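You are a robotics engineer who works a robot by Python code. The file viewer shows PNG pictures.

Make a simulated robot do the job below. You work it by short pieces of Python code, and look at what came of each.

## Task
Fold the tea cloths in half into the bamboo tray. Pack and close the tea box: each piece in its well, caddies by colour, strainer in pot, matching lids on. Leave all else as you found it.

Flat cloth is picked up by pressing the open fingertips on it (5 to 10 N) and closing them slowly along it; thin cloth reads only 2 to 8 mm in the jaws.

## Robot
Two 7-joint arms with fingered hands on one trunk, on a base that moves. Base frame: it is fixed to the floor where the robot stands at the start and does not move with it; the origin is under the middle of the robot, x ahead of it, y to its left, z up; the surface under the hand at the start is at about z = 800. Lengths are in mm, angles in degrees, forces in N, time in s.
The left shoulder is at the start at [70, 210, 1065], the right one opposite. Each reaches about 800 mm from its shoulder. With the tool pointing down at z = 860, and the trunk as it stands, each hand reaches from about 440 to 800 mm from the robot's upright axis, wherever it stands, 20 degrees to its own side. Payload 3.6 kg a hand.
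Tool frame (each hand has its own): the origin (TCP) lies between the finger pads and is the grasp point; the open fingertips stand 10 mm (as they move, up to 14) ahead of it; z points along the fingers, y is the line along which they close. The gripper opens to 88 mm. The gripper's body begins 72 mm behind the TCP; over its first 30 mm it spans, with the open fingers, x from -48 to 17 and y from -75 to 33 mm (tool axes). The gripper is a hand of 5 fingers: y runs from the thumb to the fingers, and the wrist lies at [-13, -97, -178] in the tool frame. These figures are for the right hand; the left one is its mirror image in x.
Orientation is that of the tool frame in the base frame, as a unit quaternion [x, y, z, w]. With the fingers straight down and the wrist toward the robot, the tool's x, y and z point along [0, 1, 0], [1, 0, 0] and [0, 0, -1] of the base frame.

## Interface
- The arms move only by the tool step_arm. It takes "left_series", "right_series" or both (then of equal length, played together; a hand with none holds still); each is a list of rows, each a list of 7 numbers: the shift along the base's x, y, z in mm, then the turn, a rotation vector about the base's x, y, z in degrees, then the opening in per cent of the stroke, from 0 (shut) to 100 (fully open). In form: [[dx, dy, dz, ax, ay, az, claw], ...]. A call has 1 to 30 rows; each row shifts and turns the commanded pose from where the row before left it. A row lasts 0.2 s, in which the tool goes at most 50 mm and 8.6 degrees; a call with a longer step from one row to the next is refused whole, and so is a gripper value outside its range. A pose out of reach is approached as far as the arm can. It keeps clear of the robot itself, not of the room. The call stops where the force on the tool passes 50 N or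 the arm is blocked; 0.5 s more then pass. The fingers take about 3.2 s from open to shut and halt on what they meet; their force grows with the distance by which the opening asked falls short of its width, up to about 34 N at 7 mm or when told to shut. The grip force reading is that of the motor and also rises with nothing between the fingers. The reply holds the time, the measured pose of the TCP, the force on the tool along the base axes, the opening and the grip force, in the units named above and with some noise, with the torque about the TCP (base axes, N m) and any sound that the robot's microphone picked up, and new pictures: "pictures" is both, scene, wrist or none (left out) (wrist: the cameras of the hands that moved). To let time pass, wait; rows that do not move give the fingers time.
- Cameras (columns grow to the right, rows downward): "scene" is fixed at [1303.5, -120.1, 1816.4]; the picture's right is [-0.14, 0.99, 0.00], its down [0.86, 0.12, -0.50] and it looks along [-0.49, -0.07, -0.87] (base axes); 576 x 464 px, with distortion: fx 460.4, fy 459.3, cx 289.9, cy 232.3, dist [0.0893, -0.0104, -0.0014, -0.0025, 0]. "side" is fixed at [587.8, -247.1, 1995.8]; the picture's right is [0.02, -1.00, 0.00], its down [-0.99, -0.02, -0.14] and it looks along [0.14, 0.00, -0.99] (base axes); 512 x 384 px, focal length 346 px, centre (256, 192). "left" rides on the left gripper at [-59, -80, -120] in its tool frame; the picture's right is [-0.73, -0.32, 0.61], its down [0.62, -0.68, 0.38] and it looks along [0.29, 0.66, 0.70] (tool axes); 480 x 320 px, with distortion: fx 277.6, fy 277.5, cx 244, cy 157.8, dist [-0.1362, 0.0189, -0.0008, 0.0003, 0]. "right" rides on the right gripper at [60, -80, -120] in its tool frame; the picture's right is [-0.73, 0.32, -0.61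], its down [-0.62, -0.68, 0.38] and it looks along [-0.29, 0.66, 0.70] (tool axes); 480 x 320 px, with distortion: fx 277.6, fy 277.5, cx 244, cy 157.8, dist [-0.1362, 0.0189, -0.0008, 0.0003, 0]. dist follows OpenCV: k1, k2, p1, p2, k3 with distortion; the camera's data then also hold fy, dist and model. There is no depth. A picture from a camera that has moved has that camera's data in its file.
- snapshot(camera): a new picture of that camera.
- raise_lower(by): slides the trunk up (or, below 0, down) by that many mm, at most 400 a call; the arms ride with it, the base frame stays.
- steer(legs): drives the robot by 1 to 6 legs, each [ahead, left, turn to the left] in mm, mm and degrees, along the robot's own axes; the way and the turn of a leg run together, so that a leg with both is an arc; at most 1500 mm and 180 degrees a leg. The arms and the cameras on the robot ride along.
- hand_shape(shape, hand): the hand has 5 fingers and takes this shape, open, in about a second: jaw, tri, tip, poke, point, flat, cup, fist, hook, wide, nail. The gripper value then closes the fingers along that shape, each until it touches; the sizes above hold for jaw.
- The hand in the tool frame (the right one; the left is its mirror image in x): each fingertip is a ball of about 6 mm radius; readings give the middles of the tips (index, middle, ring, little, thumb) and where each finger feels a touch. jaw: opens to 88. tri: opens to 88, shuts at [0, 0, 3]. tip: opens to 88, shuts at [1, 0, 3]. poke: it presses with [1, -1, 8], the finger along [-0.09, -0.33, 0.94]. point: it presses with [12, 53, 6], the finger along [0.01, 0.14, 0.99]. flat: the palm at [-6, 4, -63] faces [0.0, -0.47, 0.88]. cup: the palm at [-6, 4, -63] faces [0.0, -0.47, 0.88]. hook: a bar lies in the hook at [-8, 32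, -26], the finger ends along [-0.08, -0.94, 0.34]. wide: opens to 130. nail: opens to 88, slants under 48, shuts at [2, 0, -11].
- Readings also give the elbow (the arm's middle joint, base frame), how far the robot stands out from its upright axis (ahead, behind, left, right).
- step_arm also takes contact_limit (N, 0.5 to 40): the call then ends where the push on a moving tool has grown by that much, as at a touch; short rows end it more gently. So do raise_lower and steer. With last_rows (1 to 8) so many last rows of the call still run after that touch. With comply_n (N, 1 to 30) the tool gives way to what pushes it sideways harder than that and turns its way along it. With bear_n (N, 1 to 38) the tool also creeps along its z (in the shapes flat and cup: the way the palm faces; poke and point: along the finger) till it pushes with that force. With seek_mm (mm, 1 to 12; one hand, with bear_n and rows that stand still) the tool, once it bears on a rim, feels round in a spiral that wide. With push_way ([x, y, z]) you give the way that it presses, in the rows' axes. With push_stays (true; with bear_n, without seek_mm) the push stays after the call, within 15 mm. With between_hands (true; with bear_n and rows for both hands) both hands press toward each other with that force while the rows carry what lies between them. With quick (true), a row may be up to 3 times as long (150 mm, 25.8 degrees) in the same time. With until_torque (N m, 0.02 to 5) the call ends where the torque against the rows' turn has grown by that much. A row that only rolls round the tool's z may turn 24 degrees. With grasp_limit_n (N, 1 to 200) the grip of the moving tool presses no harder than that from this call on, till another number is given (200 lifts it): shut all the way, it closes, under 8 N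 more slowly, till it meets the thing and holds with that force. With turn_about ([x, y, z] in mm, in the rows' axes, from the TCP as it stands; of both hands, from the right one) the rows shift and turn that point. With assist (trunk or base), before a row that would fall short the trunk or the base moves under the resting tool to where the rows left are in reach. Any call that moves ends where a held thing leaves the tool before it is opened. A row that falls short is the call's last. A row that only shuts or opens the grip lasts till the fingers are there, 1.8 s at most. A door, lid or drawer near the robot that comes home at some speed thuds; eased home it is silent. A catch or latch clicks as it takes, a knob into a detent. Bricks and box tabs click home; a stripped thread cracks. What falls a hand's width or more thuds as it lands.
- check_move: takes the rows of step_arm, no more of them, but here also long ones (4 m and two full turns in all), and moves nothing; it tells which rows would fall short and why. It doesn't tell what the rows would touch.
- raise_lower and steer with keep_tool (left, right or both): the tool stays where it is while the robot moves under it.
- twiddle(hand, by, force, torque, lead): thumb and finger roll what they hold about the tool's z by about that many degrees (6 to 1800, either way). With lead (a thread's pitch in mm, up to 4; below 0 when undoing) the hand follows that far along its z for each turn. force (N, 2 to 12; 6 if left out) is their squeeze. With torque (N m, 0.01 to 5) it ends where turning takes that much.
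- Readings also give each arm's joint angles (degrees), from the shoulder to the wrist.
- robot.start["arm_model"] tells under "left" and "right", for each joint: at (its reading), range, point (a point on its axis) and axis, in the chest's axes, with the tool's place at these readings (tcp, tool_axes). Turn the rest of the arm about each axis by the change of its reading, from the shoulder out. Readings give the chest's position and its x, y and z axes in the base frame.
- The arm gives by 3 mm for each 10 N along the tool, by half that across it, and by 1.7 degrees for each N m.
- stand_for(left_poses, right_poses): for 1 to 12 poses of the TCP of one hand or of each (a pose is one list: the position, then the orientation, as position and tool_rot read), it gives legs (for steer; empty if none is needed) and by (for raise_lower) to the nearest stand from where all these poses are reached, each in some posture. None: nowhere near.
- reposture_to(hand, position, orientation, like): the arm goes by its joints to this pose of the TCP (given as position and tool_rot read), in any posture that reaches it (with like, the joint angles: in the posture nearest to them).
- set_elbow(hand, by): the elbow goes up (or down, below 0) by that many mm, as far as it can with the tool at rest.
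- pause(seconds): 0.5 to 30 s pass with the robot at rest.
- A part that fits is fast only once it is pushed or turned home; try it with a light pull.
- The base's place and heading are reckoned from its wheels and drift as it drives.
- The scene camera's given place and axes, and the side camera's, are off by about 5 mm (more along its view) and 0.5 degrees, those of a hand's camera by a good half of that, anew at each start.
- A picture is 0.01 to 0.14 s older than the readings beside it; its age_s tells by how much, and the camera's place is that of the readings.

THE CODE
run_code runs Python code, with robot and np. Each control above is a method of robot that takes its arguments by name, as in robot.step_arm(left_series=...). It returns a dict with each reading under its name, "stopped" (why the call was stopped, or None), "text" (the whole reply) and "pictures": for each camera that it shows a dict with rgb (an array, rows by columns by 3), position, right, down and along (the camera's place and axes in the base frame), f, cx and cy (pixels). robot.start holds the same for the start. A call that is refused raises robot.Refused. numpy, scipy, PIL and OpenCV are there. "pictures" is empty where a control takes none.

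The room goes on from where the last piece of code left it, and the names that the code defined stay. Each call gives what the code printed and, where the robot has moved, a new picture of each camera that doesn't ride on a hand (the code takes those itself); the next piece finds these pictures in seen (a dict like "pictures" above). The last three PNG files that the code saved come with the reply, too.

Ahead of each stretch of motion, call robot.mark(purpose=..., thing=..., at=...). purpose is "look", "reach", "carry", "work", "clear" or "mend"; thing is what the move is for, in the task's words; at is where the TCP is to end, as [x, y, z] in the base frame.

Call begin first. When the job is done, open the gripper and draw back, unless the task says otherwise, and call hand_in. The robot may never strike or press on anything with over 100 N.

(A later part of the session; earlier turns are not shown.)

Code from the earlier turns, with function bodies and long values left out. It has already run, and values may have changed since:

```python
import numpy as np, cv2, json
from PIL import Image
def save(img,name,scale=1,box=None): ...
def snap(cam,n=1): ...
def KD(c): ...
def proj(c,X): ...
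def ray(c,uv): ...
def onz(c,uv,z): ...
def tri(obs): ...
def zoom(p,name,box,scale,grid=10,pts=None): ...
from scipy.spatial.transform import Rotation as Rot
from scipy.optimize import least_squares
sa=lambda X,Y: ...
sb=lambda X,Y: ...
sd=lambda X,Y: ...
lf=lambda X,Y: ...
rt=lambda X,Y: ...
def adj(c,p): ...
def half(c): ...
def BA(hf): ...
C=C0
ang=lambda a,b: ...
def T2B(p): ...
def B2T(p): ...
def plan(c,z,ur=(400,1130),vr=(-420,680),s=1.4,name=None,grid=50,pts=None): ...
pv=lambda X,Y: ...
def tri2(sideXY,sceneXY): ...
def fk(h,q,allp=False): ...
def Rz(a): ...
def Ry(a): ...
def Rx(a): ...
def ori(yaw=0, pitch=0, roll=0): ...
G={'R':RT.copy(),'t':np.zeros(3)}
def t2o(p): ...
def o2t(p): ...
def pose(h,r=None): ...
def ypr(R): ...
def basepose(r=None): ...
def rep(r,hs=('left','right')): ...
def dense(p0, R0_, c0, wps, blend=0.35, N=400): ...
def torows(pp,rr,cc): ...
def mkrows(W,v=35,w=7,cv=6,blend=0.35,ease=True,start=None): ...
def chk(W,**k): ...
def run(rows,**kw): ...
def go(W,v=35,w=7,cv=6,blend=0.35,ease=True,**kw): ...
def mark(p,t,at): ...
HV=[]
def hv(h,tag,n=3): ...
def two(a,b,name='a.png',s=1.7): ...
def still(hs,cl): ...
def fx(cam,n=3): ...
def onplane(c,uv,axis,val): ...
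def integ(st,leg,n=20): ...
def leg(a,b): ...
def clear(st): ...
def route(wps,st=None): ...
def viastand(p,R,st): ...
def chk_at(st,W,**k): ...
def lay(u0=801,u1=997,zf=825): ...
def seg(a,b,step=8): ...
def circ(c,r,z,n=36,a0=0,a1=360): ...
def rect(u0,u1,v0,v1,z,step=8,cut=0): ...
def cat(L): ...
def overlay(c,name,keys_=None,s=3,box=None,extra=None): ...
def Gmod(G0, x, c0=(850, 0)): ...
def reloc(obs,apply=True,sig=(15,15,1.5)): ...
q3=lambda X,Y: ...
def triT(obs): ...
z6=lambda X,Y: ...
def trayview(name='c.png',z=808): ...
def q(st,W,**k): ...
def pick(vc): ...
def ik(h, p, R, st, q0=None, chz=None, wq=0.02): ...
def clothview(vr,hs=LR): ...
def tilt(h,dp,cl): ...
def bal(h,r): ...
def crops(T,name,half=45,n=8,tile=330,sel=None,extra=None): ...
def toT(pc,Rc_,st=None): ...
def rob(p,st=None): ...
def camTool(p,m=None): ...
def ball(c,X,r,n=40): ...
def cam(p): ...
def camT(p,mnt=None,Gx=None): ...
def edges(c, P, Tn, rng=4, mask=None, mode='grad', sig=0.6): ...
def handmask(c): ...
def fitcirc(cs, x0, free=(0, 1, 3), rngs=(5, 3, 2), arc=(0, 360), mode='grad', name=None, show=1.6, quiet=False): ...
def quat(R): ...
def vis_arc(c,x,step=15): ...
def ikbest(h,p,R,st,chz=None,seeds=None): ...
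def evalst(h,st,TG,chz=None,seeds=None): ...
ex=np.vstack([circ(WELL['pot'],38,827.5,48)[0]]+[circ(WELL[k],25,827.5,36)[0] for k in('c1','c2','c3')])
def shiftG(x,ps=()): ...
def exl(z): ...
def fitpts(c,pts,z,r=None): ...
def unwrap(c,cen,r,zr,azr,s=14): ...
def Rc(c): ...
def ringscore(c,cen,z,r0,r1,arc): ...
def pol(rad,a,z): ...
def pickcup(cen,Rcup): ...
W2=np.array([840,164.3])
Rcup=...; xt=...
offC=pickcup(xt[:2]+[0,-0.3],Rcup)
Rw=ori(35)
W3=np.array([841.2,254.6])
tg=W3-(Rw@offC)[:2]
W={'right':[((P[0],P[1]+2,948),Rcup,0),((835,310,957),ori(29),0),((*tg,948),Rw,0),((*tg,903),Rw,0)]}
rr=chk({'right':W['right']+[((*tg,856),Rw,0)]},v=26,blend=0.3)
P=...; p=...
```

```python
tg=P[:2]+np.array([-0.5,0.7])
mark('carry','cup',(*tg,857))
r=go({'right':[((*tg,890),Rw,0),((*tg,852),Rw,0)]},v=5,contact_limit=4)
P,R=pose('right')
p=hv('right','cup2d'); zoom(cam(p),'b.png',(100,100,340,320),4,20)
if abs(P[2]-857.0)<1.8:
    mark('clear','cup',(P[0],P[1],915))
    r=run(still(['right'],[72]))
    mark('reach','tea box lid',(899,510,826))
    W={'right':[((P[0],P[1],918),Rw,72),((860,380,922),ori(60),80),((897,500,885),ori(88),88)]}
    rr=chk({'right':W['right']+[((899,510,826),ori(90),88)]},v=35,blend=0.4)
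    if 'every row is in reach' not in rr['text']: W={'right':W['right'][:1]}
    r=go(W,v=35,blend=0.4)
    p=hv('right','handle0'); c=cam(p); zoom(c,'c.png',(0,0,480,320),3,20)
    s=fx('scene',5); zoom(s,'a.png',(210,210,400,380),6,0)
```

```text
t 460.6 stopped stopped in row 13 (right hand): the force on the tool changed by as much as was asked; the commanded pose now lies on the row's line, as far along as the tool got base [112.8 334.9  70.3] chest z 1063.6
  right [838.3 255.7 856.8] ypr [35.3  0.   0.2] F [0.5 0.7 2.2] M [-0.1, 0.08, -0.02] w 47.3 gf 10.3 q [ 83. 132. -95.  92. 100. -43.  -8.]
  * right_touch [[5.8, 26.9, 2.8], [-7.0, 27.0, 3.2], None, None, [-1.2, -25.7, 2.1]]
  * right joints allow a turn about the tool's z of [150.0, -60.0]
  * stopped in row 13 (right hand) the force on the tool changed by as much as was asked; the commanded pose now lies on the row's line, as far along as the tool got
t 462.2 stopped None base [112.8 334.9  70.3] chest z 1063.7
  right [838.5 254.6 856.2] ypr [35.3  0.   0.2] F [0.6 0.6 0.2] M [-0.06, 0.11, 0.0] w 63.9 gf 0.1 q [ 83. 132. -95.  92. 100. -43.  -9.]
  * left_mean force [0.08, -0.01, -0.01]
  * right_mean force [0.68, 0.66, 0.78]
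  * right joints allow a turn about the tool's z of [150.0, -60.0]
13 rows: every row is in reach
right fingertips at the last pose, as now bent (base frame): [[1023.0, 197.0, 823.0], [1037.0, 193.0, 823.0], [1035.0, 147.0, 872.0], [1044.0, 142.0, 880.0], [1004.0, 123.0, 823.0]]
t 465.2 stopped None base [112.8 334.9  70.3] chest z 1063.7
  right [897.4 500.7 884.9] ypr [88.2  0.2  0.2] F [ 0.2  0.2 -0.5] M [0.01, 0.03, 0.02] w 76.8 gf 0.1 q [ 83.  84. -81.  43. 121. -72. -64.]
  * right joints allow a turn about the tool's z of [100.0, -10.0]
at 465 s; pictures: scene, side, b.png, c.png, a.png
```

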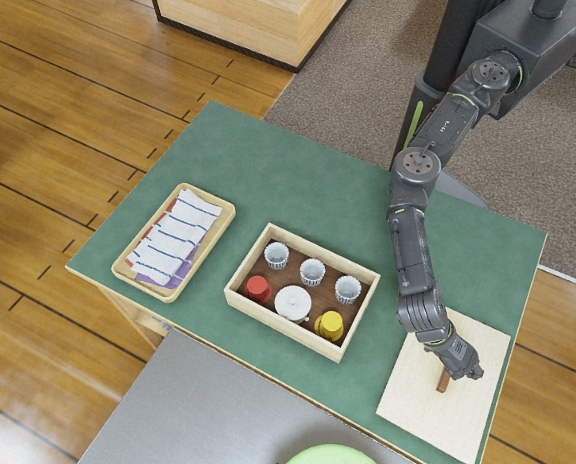

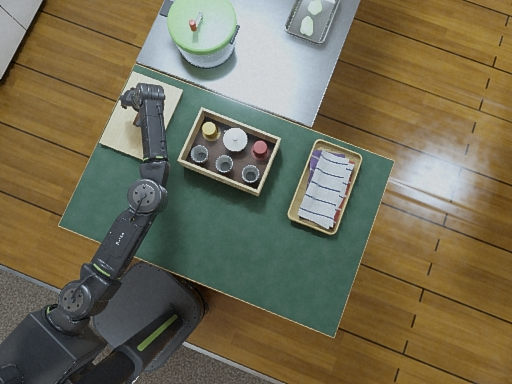

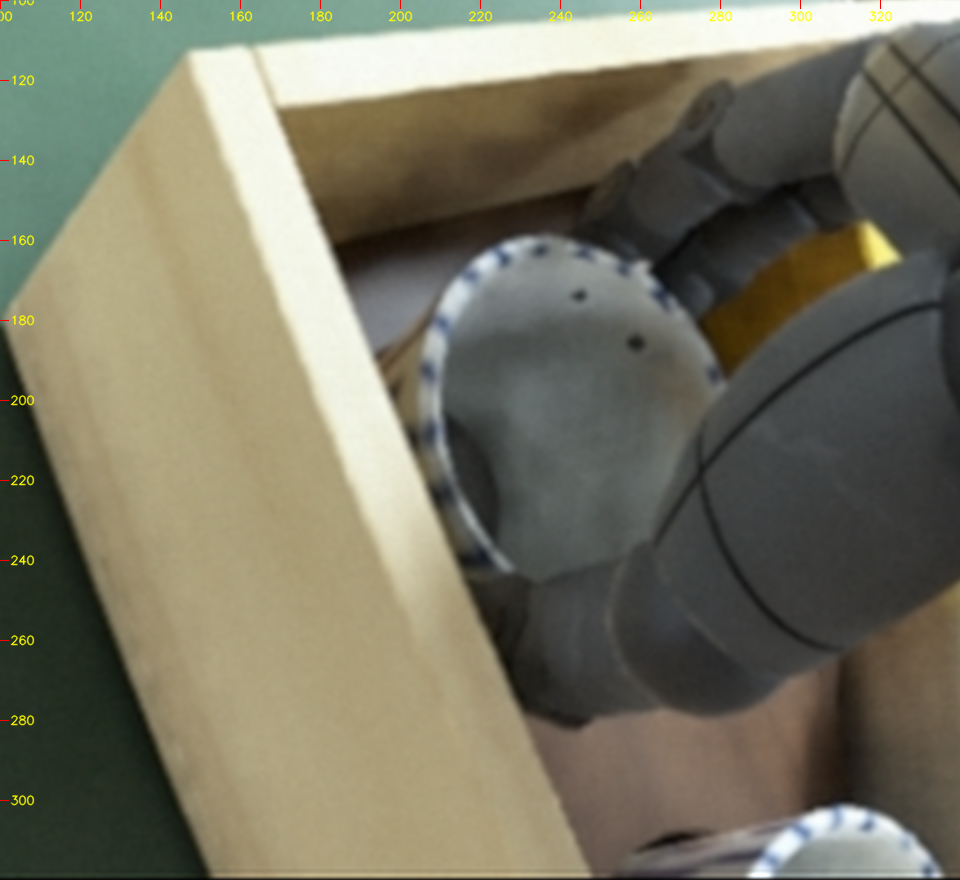

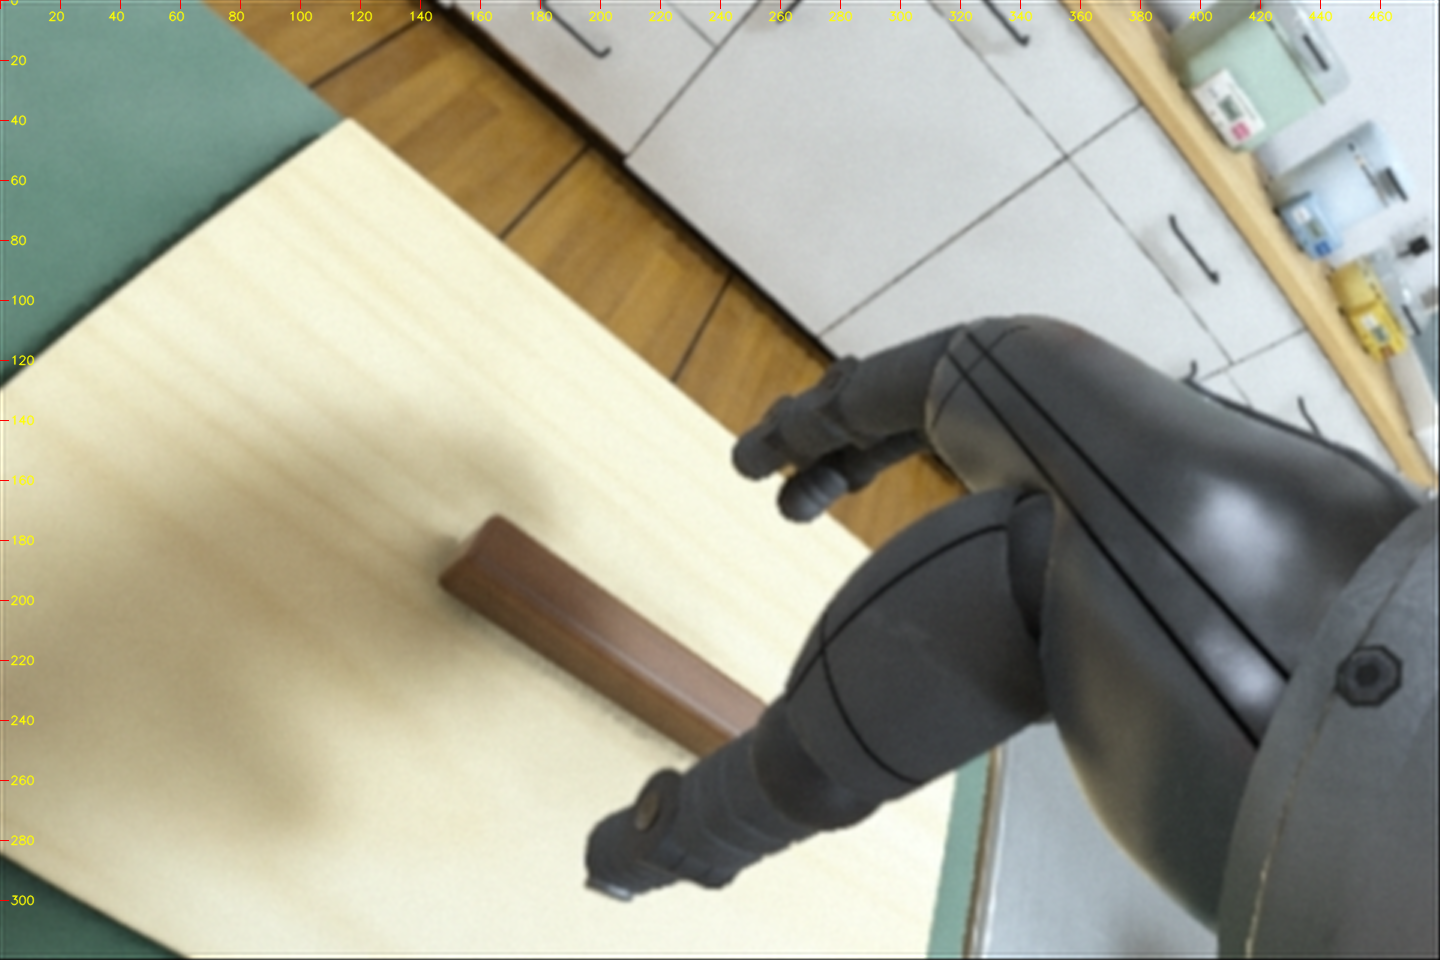

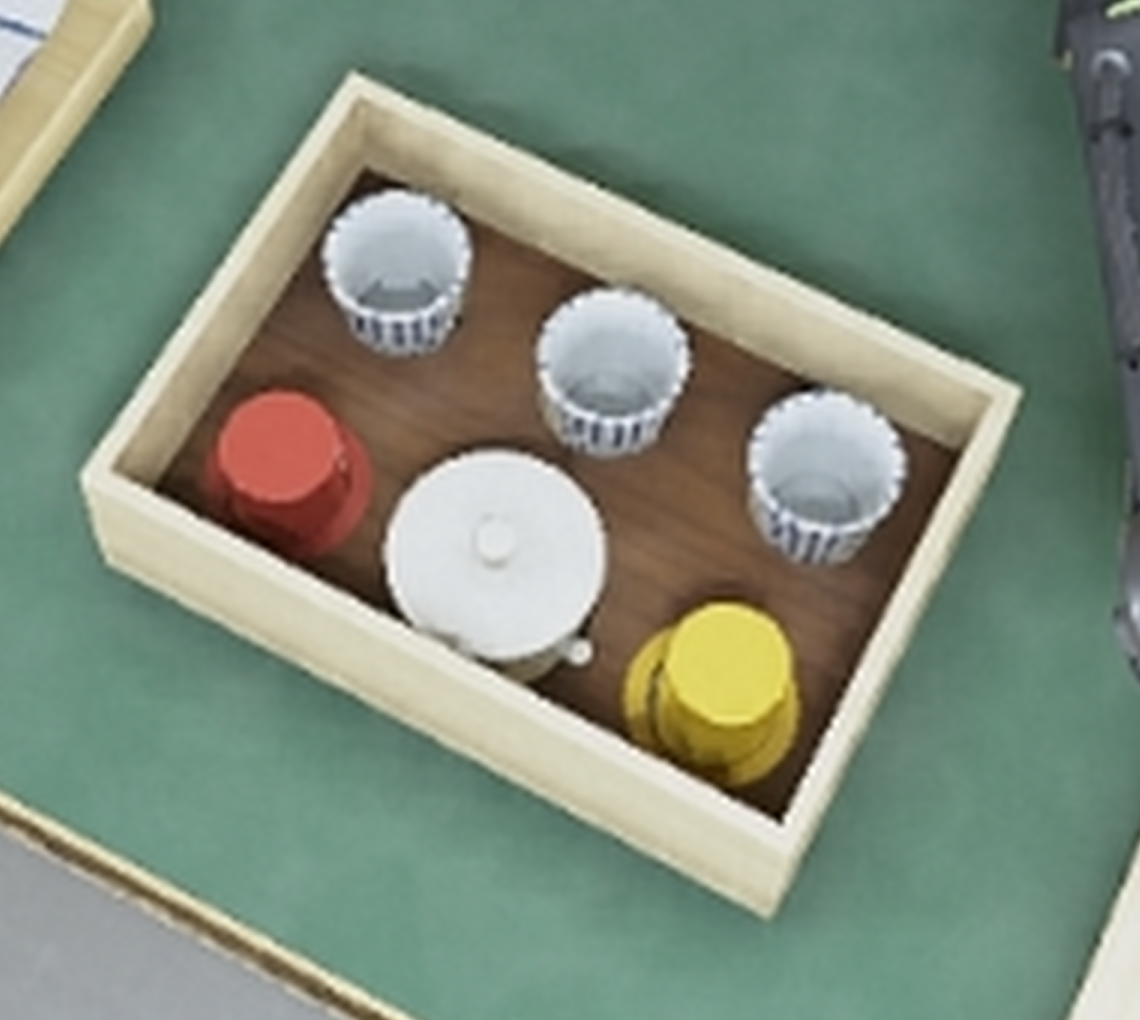

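```python
tags={h_['tag']:h_ for h_ in HV}
def cn(t): return cam(dict(tags[t],G={k:v.copy() for k,v in G.items()}))
def rectc(x):
    cu,cv,th,L,Wd,z=x; M=Rz(th)[:2,:2]
    return np.array([[*(np.array([cu,cv])+M@[a*L/2,b*Wd/2]),z] for a,b in[(-1,-1),(1,-1),(1,1),(-1,1)]])  # NR,FR,FL,NL
def rectp(x,n=24):
    Q=rectc(x);t=np.linspace(0.04,0.96,n)[:,None]
    P=np.vstack([Q[i]+t*(Q[(i+1)%4]-Q[i]) for i in range(4)]); Tn=np.vstack([np.tile((Q[(i+1)%4]-Q[i])/np.linalg.norm(Q[(i+1)%4]-Q[i]),(n,1)) for i in range(4)])
    return P,Tn
def fitrect(cs,x0,free,rngs=(4,2,1.5),sil=True,hide=None):
    x=np.array(x0,float);free=list(free)
    for rng in rngs:
        P,Tn=rectp(x);E=[]
        for c in cs:
            e,n,ok=edges(c,P,Tn,rng); cp=B2T(c['position']); N=np.c_[Tn[:,1],-Tn[:,0]]
            d=T2B(P)-c['position']; ok&=(d@c['along'])/np.linalg.norm(d,axis=1)>0.7
            if sil: ok&=((cp[:2]-P[:,:2])*N).sum(1)<0
            E.append((e,n,ok))
        def res(y):
            xx=x.copy();xx[free]=y;P,_=rectp(xx)
            return np.concatenate([(((proj(c,T2B(P))-e)*n).sum(1))[ok] for c,(e,n,ok) in zip(cs,E)])
        s=least_squares(res,x[free],loss='cauchy',f_scale=0.5);x[free]=s.x
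    print('rect',x.round(2),'n',len(s.fun),'med',np.median(np.abs(s.fun)).round(2),[[int(ok[i*24:(i+1)*24].sum()) for i in range(4)] for _,_,ok in E]); return x
obs=[('cup2a',0,(52,234.5)),('cup2c',0,(6,76)),('yellid2',1,(181.3,155.3)),('yelcad2',1,(218,70.5)),('cup3a',1,(225,115)),('cup2a',1,(273.5,108.3)),('cup2c',1,(254.5,70)),('handle0',3,(116.5,39.2))]
def res(x): return np.concatenate([proj(cn(t),T2B(rectc(x)[i]))[0]-uv for t,i,uv in obs])
s_=least_squares(res,[899.5,512,0,287,198,813]); print(s_.x.round(1),s_.fun.round(1))
LID=fitrect([cn(t) for t in('yellid2','cup3a','cup2a','handle0')],s_.x,range(6),sil=False)
bcs=[cn(t) for t in('cup3a','cup3c','cup3d','cup2a','cup2c','cup2d')]
BOX=fitrect(bcs,(885.4,163.8,-0.8,197,288.5,884.7),(0,1,2),sil=True)
BOX2=fitrect(bcs,BOX,(0,1,2,3,5),sil=False,rngs=(2,1.5))
def ov(t,x,box=(0,0,480,320),s=1.75):
    c=cn(t);P=rectp(x,30)[0];d=T2B(P)-c['position'];ok=(d@c['along'])/np.linalg.norm(d,axis=1)>0.65
    return zoom(c,None,box,s,0,proj(c,T2B(P[ok])))
Image.fromarray(np.vstack([np.hstack([ov('cup2a',LID),ov('handle0',LID)]),np.hstack([ov('cup3c',BOX2),ov('cup2c',BOX2)])])).save('a.png')
```

```text
[8.998e+02 5.159e+02 4.000e-01 2.897e+02 2.020e+02 8.112e+02] [ 0.1  0.   0.3 -0.5 -1.1 -0.4  0.8  1.  -0.   0.2  0.1  0.4  0.3  0.2
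 -0.3 -0.4]
rect [9.0031e+02 5.1543e+02 1.1000e-01 2.9143e+02 2.0178e+02 8.1111e+02] n 158 med 0.23 [[9, 22, 0, 0], [19, 19, 0, 0], [24, 22, 0, 7], [1, 7, 13, 15]]
rect [ 8.8446e+02  1.6202e+02 -6.1000e-01  1.9700e+02  2.8850e+02  8.8470e+02] n 88 med 0.28 [[0, 0, 0, 0], [0, 6, 24, 0], [0, 6, 9, 0], [0, 0, 0, 0], [0, 0, 19, 0], [0, 0, 24, 0]]
rect [ 8.8695e+02  1.6283e+02 -4.1000e-01  1.9875e+02  2.8850e+02  8.8335e+02] n 125 med 0.07 [[0, 0, 0, 0], [0, 5, 24, 15], [0, 6, 9, 13], [0, 0, 0, 0], [0, 0, 19, 5], [0, 0, 24, 5]]
at 465 s; pictures: a.png
```

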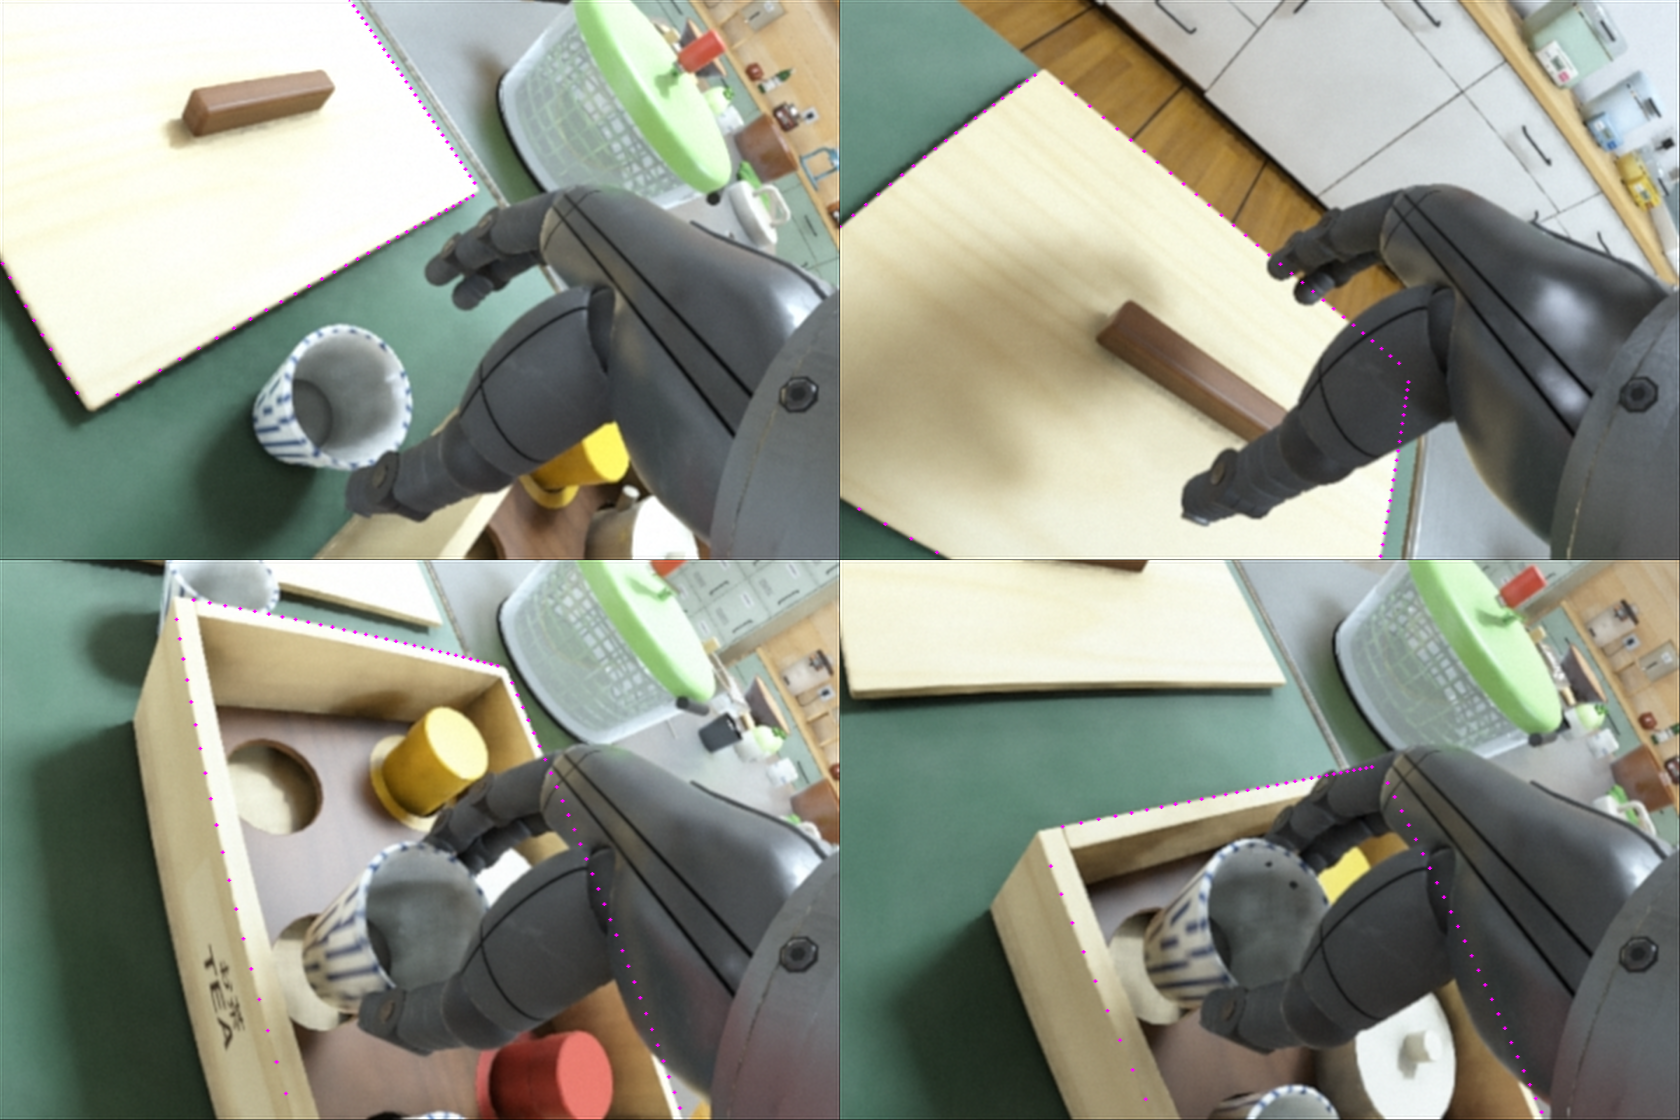

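```python
LID=fitrect([cn(t) for t in('yellid2','cup3a','cup2a','handle0')],(900,515,0.1,288,198,813.5),(0,1,2,3,4),sil=False)
LIDh=fitrect([cn('handle0')],LID,(0,1,2,3,4),sil=False,rngs=(2,1.5))
s=fx('scene',6); d=fx('side',6)
for nm,c0,c1 in(('scene',C['scene'],s),('side',C['side'],d)):
    a=fitrect([dict(c0)],(883.4,161.8,0,197.2,288.5,884.7),(0,1,2,3,4),sil=False,rngs=(1.5,1.2)); b=fitrect([c1],a+[2,1,-0.7,0,0,0],(0,1,2,3,4),sil=False,rngs=(1.5,1.2)); print(nm,(b-a).round(2))
    l=fitrect([dict(c0)],(899.5,512,0,288,198,813.5),(0,1,2,3,4),sil=False,rngs=(2,1.2))
# handle outline
H0=(900,514,0.1,92,17,833)
Image.fromarray(np.hstack([zoom(cn('cup2a'),None,(95,25,205,95),7,10,proj(cn('cup2a'),T2B(np.vstack([rectp(H0,16)[0],rectp(H0[:5]+(813.5,),16)[0]])))),zoom(cn('handle0'),None,(135,160,275,270),4.455,10,proj(cn('handle0'),T2B(np.vstack([rectp(H0,16)[0],rectp(H0[:5]+(813.5,),16)[0]]))))[:490]])).save('a.png')
```

```text
rect [8.9973e+02 5.1417e+02 1.9000e-01 2.8805e+02 1.9964e+02 8.1350e+02] n 151 med 0.24 [[10, 21, 0, 0], [19, 19, 0, 0], [24, 22, 0, 0], [1, 7, 13, 15]]
rect [8.9954e+02 5.1436e+02 2.0000e-01 2.8771e+02 1.9922e+02 8.1350e+02] n 36 med 0.01 [[1, 7, 13, 15]]
rect [8.8375e+02 1.6276e+02 1.1000e-01 1.9854e+02 2.8915e+02 8.8470e+02] n 96 med 0.03 [[24, 24, 24, 24]]
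rect [ 8.8607e+02  1.6467e+02 -5.7000e-01  1.9857e+02  2.8945e+02  8.8470e+02] n 96 med 0.02 [[24, 24, 24, 24]]
scene [ 2.32  1.91 -0.68  0.03  0.3   0.  ]
rect [9.0004e+02 5.1220e+02 1.4000e-01 2.8831e+02 1.9820e+02 8.1350e+02] n 93 med 0.01 [[24, 22, 23, 24]]
rect [8.8384e+02 1.6213e+02 1.8000e-01 1.9869e+02 2.9042e+02 8.8470e+02] n 96 med 0.06 [[24, 24, 24, 24]]
rect [ 8.8606e+02  1.6338e+02 -6.0000e-01  1.9864e+02  2.9080e+02  8.8470e+02] n 96 med 0.06 [[24, 24, 24, 24]]
side [ 2.22  1.25 -0.77 -0.04  0.38  0.  ]
rect [8.9984e+02 5.1291e+02 1.0000e-02 2.8839e+02 1.9834e+02 8.1350e+02] n 96 med 0.02 [[24, 24, 24, 24]]
at 465 s; pictures: a.png
```

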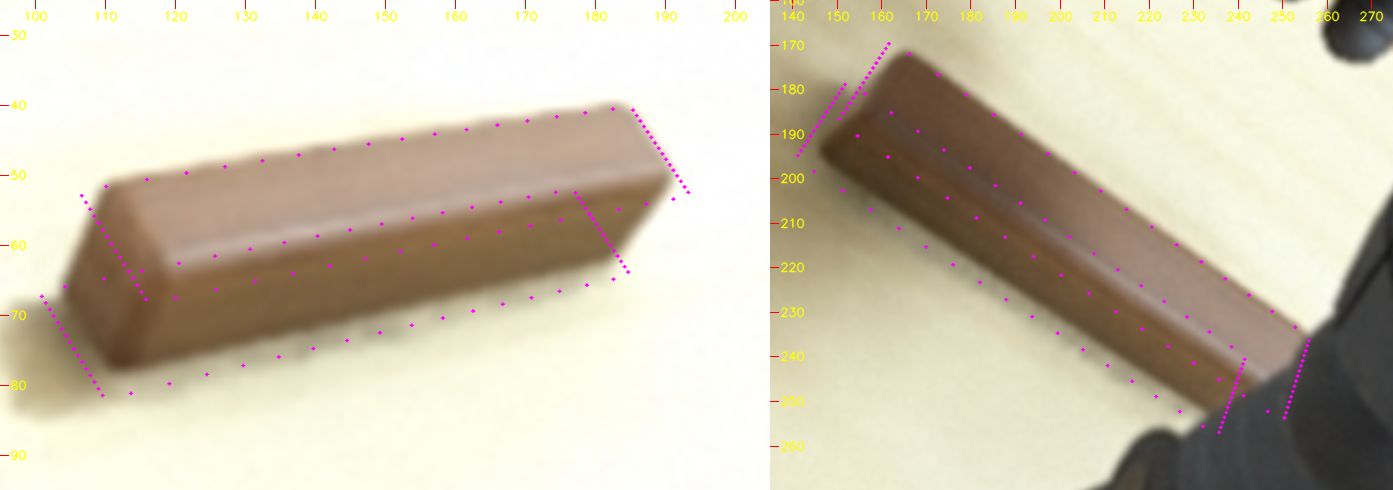

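```python
Rh=ori(90.2); tg=np.array([899.8,514.3])
mark('reach','tea box lid',(*tg,826.5))
r=go({'right':[((*tg,855),Rh,48),((*tg,847),Rh,38)]},v=14,cv=7)
r=go({'right':[((*tg,826.5),Rh,34)]},v=6,contact_limit=4)
assert not r['stopped']
r=run(still(['right'],[0,0]),grasp_limit_n=30)
p=hv('right','handle1'); c=cam(p); P,R=pose('right'); print(r['right_fingertips'])
L1=fitrect([c],LID,(0,1,2),sil=False,rngs=(4,2,1.5))
tags['handle1']=p; Image.fromarray(ov('handle1',L1,s=3)).save('c.png')
```

```text
t 467.8 stopped None base [112.8 334.9  70.3] chest z 1063.7
  right [900.2 513.8 847.5] ypr [89.8 -0.1 -0.1] F [0.2 0.8 0.4] M [-0.11, 0.07, 0.04] w 33.5 gf 0.0 q [ 77.  79. -82.  37. 127. -70. -70.]
  * right joints allow a turn about the tool's z of [110.0, 0.0]
t 469.4 stopped None base [112.8 334.9  70.3] chest z 1063.7
  right [899.6 514.6 826.3] ypr [90.3 -0.2 -0. ] F [0.3 0.9 0.3] M [-0.11, 0.09, 0.04] w 30.8 gf 0.0 q [ 73.  78. -82.  35. 130. -68. -73.]
  * right joints allow a turn about the tool's z of [120.0, 0.0]
t 472.0 stopped None base [112.8 334.9  70.3] chest z 1063.6
  right [899.1 514.4 826.2] ypr [90.4 -0.1 -0. ] F [ 0.4  0.4 -0.1] M [0.05, 0.06, 0.06] w 8.0 gf 29.9 q [ 73.  78. -82.  36. 130. -68. -73.]
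  * left_mean force [0.3, 0.07, -0.1]
  * right_mean force [0.71, 0.6, 0.33]
  * right_touch [[4.9, 8.3, 3.4], [-7.5, 6.9, 3.2], None, None, [-1.0, -8.1, 1.3]]
  * right joints allow a turn about the tool's z of [110.0, 0.0]
[[5.1, 11.4, 2.5], [-8.2, 10.2, 3.2], [-20.7, -4.6, -54.6], [-30.5, -5.3, -59.2], [0.8, -10.3, 2.3]]
rect [900.1  513.44  -3.52 288.05 199.64 813.5 ] n 27 med 0.06 [[0, 3, 13, 11]]
at 472 s; pictures: scene, side, c.png
```

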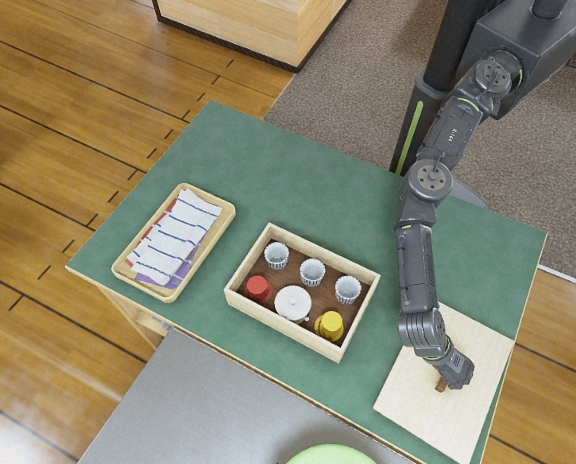

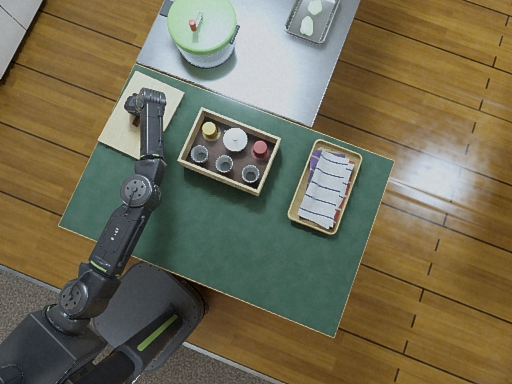

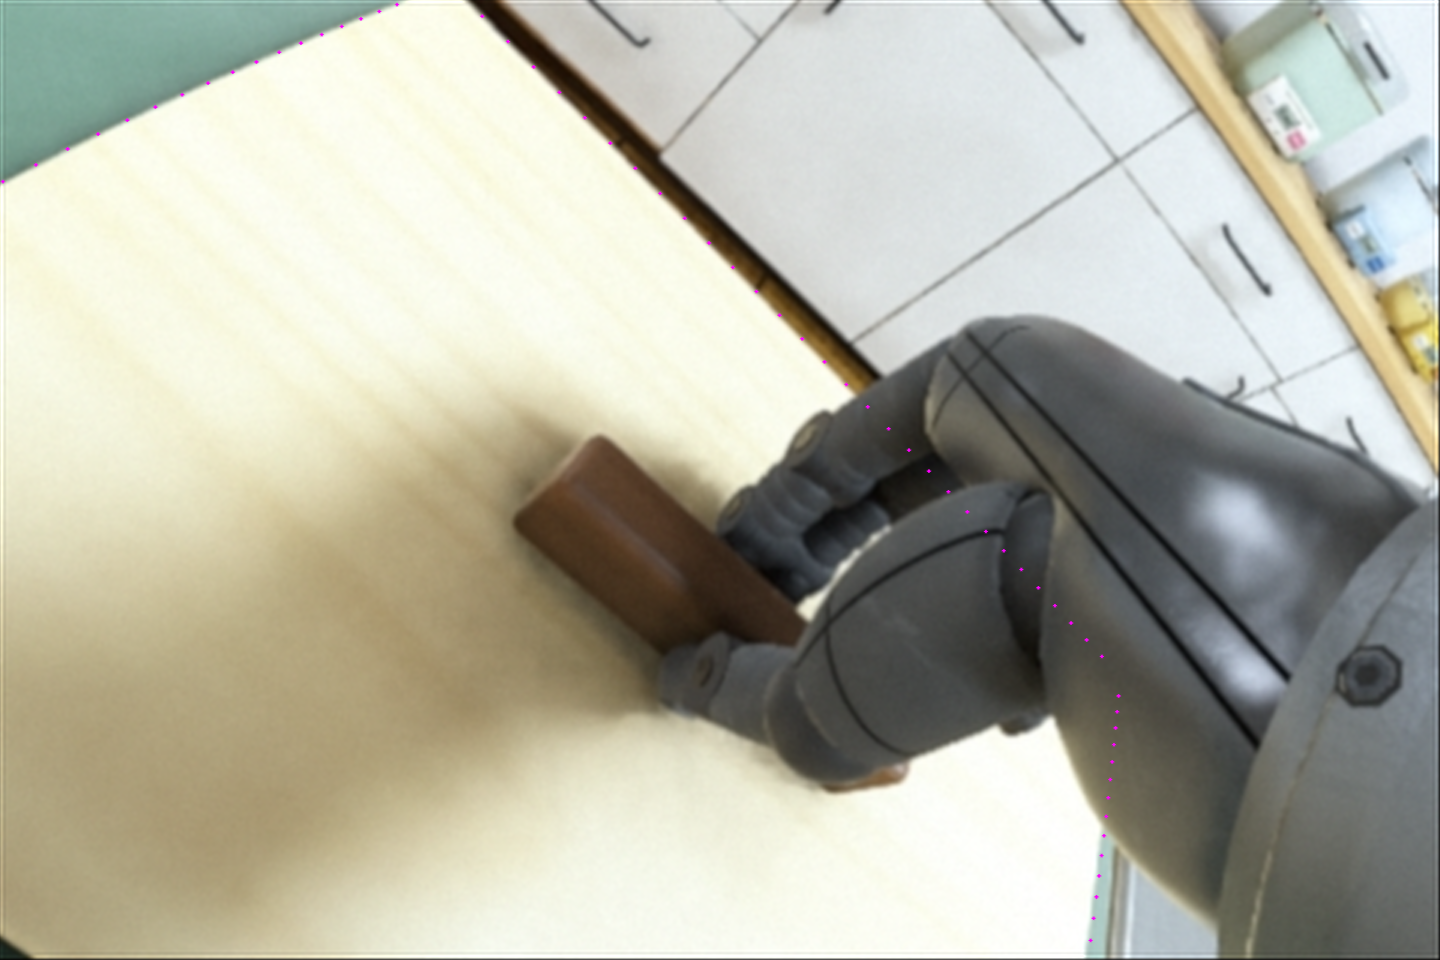

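```python
offB=R.T@(np.r_[L1[:2],813.5]-P); dth=L1[2]-ypr(R)[0]; print(offB,dth)
BOXC=np.array([885.9,163.3]); BOXT=-0.5
yaw=(BOXT-90)-dth; Rw=ori(yaw); tg=BOXC-(Rw@offB)[:2]; print(yaw,tg)
mark('carry','tea box lid',(*tg,905))
W={'right':[((P[0],P[1],865),ori(90.3),0),((895,510,935),ori(68),0),((890,380,945),ori(32),0),((tg[0],tg[1]+25,942),ori(yaw+3),0),((*tg,926),Rw,0)]}
rr=chk({'right':W['right']+[((*tg,903),Rw,0)]},v=26,w=5,blend=0.4)
if 'every row is in reach' in rr['text']:
    r=go(W,v=26,w=5,blend=0.4)
    p=hv('right','boxlid1'); c=cam(p); tags['boxlid1']=p; P,R=pose('right'); f=P+R@offB
    L2=fitrect([c],(f[0],f[1],ypr(R)[0]+dth,288.05,199.64,f[2]),(0,1,2),sil=False,rngs=(4,2,1.5))
    Image.fromarray(ov('boxlid1',L2,s=3)).save('c.png'); print(r['right_fingertips'])
```

```text
[-1.0237583  -0.91348047 12.70218389] -93.88321602471814
3.3832160247181378 [886.7514724  164.37588214]
25 rows: every row is in reach
right fingertips at the last pose, as now bent (base frame): [[897.0, -158.0, 900.0], [892.0, -170.0, 900.0], [874.0, -178.0, 957.0], [871.0, -188.0, 962.0], [875.0, -156.0, 901.0]]
t 477.3 stopped None base [112.8 334.9  70.3] chest z 1063.9
  right [886.3 163.4 926.9] ypr [ 3.7  0.1 -0.1] F [ 0.6  1.4 -2.1] M [-0.13, 0.13, -0.08] w 7.0 gf 29.8 q [ 89. 131. -82.  81.  78. -61.  18.]
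  * right_touch [[9.1, 7.7, 2.2], [-6.2, 6.5, 2.6], None, None, [3.1, -8.8, 2.2]]
  * right joints allow a turn about the tool's z of [100.0, -60.0]
rect [882.9  160.94 -93.74 288.05 199.64 914.2 ] n 17 med 0.06 [[0, 0, 12, 5]]
[[9.6, 11.1, 3.2], [-7.0, 9.0, 2.3], [-21.6, -4.4, -55.6], [-31.0, -4.3, -59.6], [4.0, -11.7, 1.7]]
at 477 s; pictures: scene, side, c.png
```

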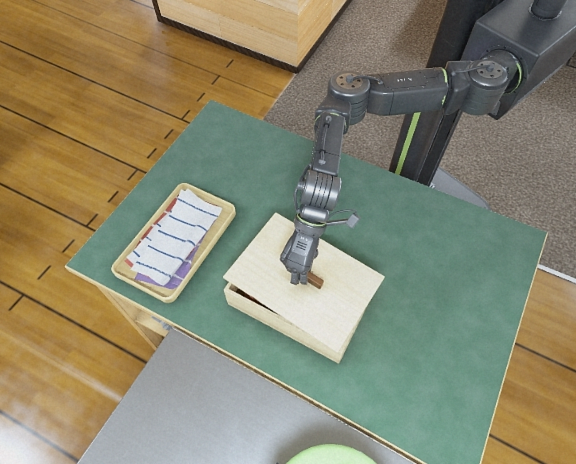

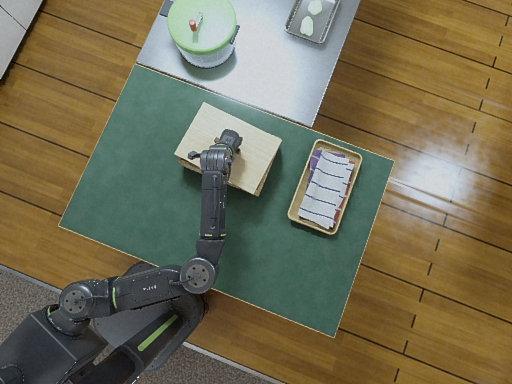

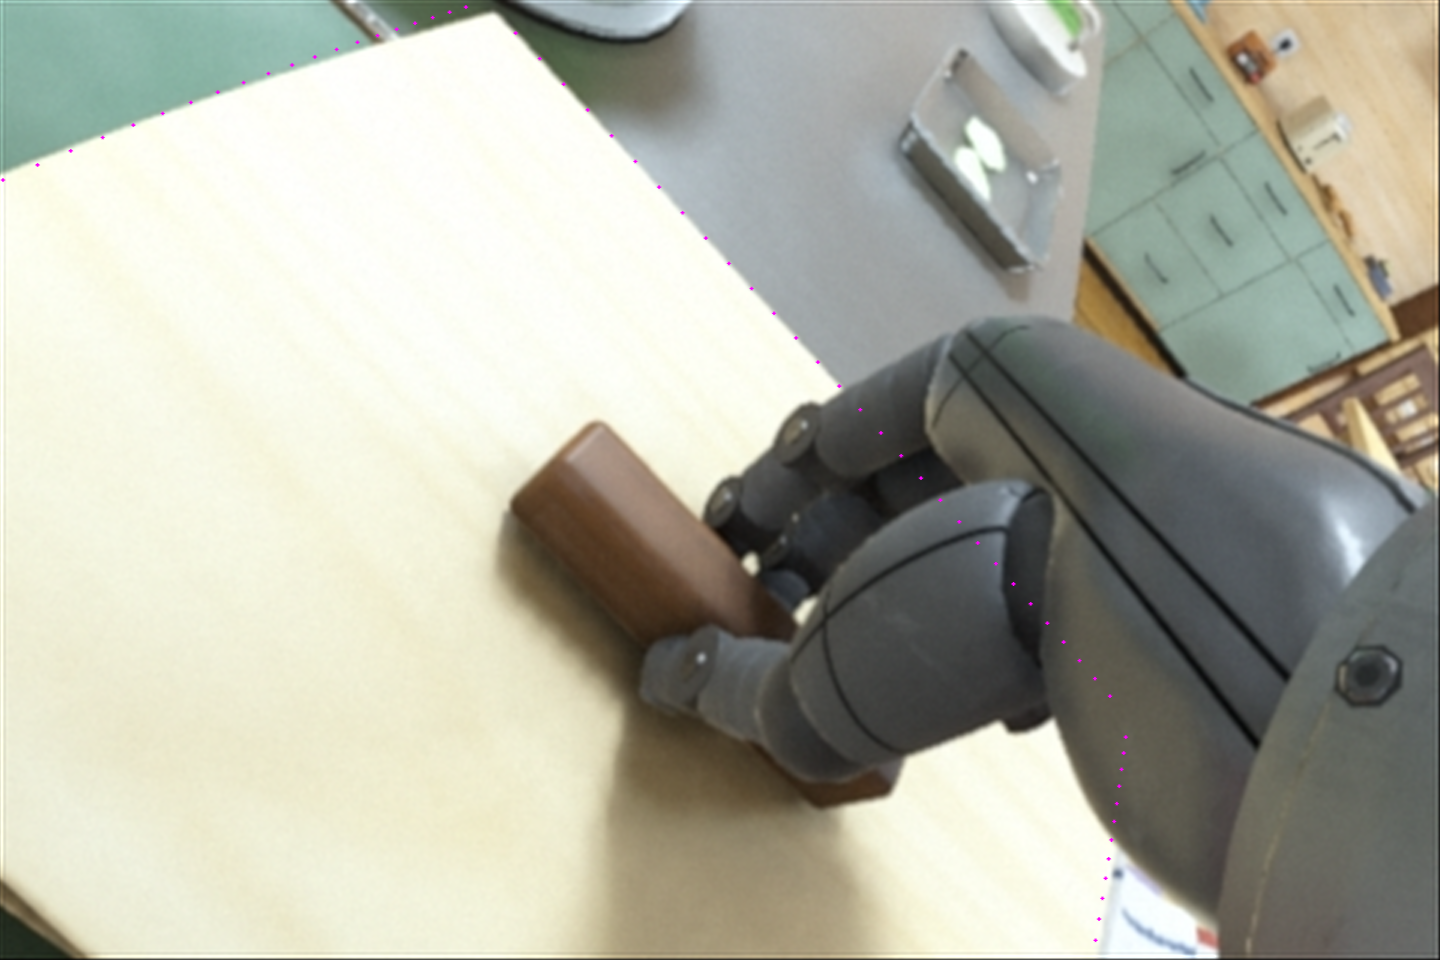

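```python
def lidR(x): return Rot.from_rotvec(np.radians([x[4],x[5],0])).as_matrix()@Rz(x[3])
def lidc(x,L=198.8,Wd=288.6): return np.array([x[:3]+lidR(x)@[a*L/2,b*Wd/2,0] for a,b in[(-1,-1),(1,-1),(1,1),(-1,1)]])
def lidp(x,n=24):
    Q=lidc(x);t=np.linspace(0.04,0.96,n)[:,None]
    return np.vstack([Q[i]+t*(Q[(i+1)%4]-Q[i]) for i in range(4)]),np.vstack([np.tile((Q[(i+1)%4]-Q[i])/np.linalg.norm(Q[(i+1)%4]-Q[i]),(n,1)) for i in range(4)])
def fitlid(cs,x0,rngs=(6,3,2,1.5),free=range(6),use=None):
    x=np.array(x0,float);free=list(free)
    for rng in rngs:
        P,Tn=lidp(x);E=[]
        for k,c in enumerate(cs):
            e,n,ok=edges(c,P,Tn,rng if c.get('hand') else min(rng,3)); d=T2B(P)-c['position']; ok&=(d@c['along'])/np.linalg.norm(d,axis=1)>0.7
            if use is not None: ok&=np.repeat(np.array(use[k],bool),24)
            E.append((e,n,ok))
        def res(y):
            xx=x.copy();xx[free]=y;P,_=lidp(xx)
            return np.concatenate([(((proj(c,T2B(P))-e)*n).sum(1))[ok] for c,(e,n,ok) in zip(cs,E)])
        s_=least_squares(res,x[free],loss='cauchy',f_scale=0.5);x[free]=s_.x
    print('lid',x.round(2),'med',np.median(np.abs(s_.fun)).round(2),[[int(ok[i*24:(i+1)*24].sum()) for i in range(4)] for _,_,ok in E]); return x
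def showlid(x,c,s,d,name):
    P=lidp(x,30)[0]; dd=T2B(P)-c['position'];ok=(dd@c['along'])/np.linalg.norm(dd,axis=1)>0.65
    a=zoom(s,None,(210,200,400,375),4.4,0,proj(s,T2B(P))); b=zoom(d,None,(165,90,295,210),6.43,0,proj(d,T2B(P)))
    h=min(a.shape[0],b.shape[0]); Image.fromarray(np.hstack([a[:h],b[:h]])).save(name); zoom(c,'c.png',(0,0,480,320),2.5,0,proj(c,T2B(P[ok])))
s=fx('scene',6); d=fx('side',6)
cor=[((277,213),(253,194.5)),((223,277),(281.5,139)),((339,356),(204,102)),((384.5,277.5),(174,154))]
Q=np.array([triT([(s,a),(d,b)])[0] for a,b in cor]); print(Q)
X=least_squares(lambda x:(lidc(x)-Q).ravel(),[886,163,914,-3,0,0]).x; print(X.round(1))
X=fitlid([c,s,d],X)
print(lidc(X).round(1)); showlid(X,c,s,d,'a.png')
```

```text
[[ 769.7   34.8  912.5]
 [ 969.6   14.8  919.2]
 [1000.2  302.3  896.2]
 [ 800.7  319.6  904.3]]
[ 8.850e+02  1.679e+02  9.080e+02 -5.900e+00 -3.100e+00  5.000e-01]
lid [ 8.8465e+02  1.6596e+02  9.1277e+02 -5.6500e+00 -2.3500e+00  7.9000e-01] med 0.26 [[4, 0, 14, 0], [24, 24, 21, 21], [24, 24, 24, 21]]
[[771.6  32.3 919.8]
 [969.4  12.7 917.9]
 [997.7 299.6 905.7]
 [799.9 319.2 907.7]]
at 477 s; pictures: a.png, c.png
```

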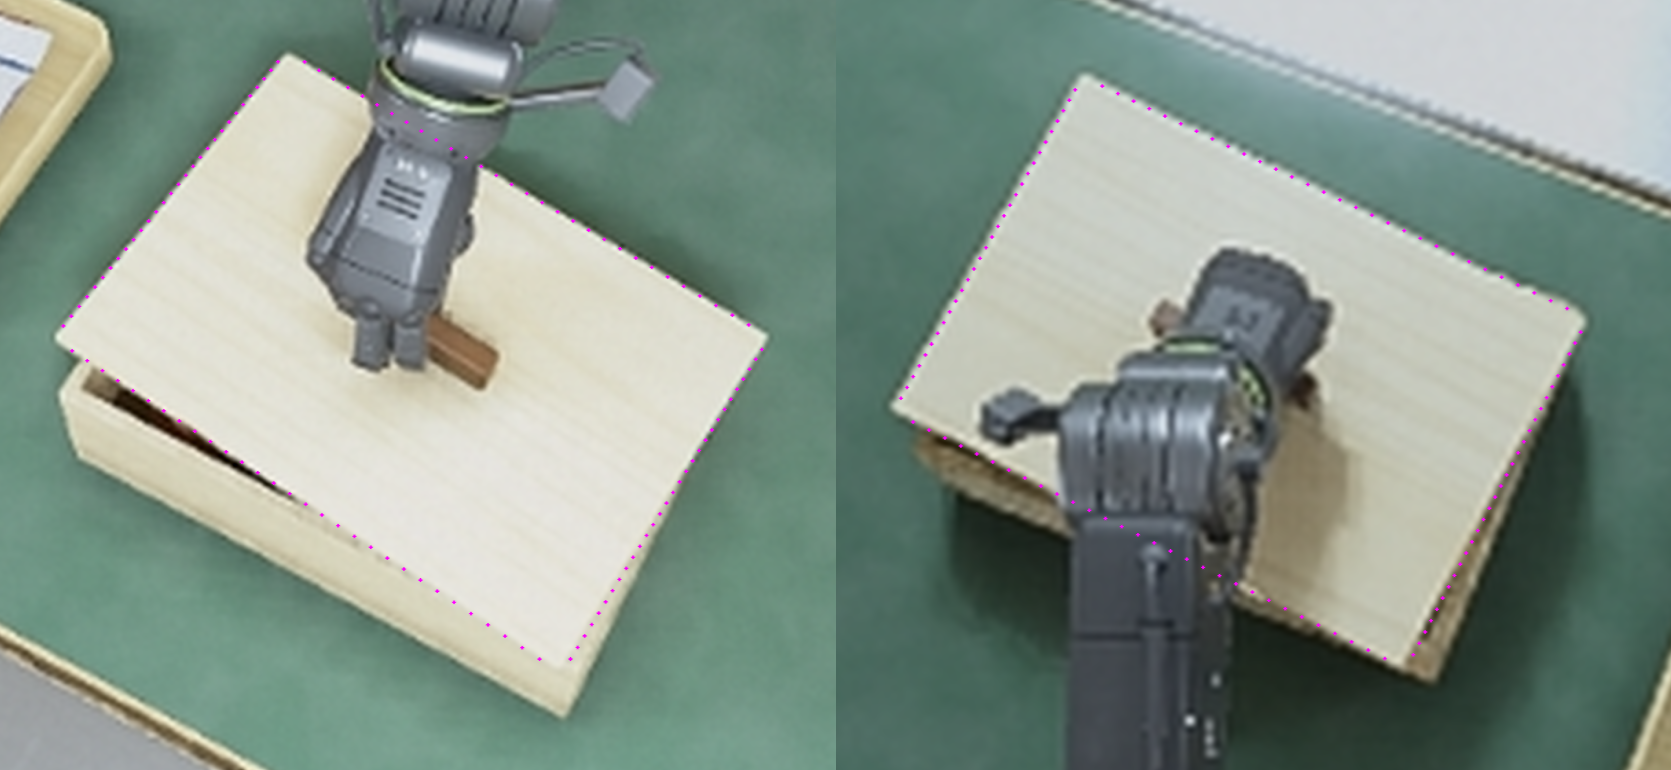

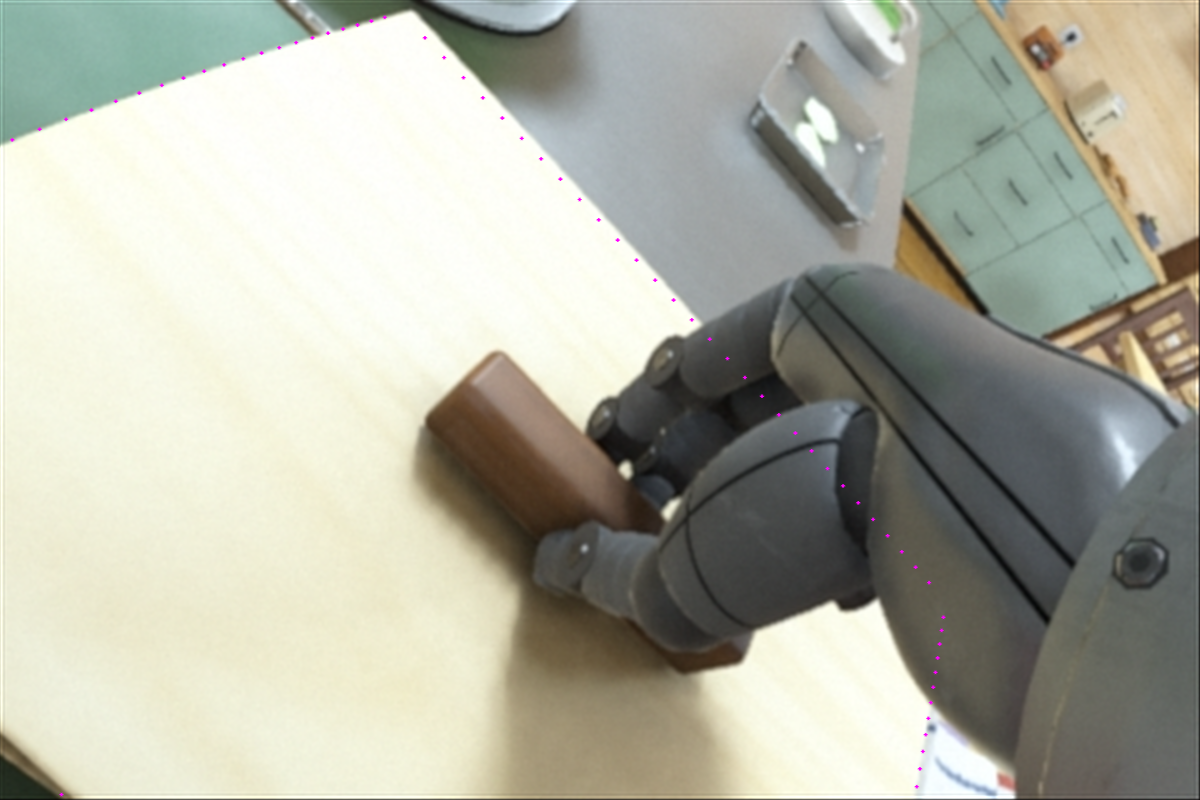

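```python
X0=X.copy(); X0[5]=0; X0[0]+=0.5
X=fitlid([c,s,d],X0,rngs=(8,5,3,2,1.5))
Xf=fitlid([s,d],X,rngs=(2,1.5)); Xh=fitlid([c],X,rngs=(2,1.5),free=(0,1,3))
print(lidc(X).round(1)); showlid(X,c,s,d,'a.png')
```

```text
lid [ 8.8485e+02  1.6519e+02  9.1272e+02 -6.0400e+00 -2.0300e+00 -2.0000e-01] med 0.4 [[3, 12, 15, 0], [24, 24, 20, 20], [24, 24, 24, 21]]
lid [ 8.8490e+02  1.6579e+02  9.1436e+02 -5.8300e+00 -1.2700e+00  4.5000e-01] med 0.22 [[24, 24, 21, 21], [24, 24, 24, 20]]
lid [ 8.8503e+02  1.6503e+02  9.1272e+02 -6.2600e+00 -2.0300e+00 -2.0000e-01] med 0.03 [[3, 12, 15, 0]]
[[770.8  32.2 917.1]
 [968.5  11.3 918.5]
 [998.9 298.1 908.4]
 [801.2 319.1 907. ]]
at 477 s; pictures: a.png, c.png
```

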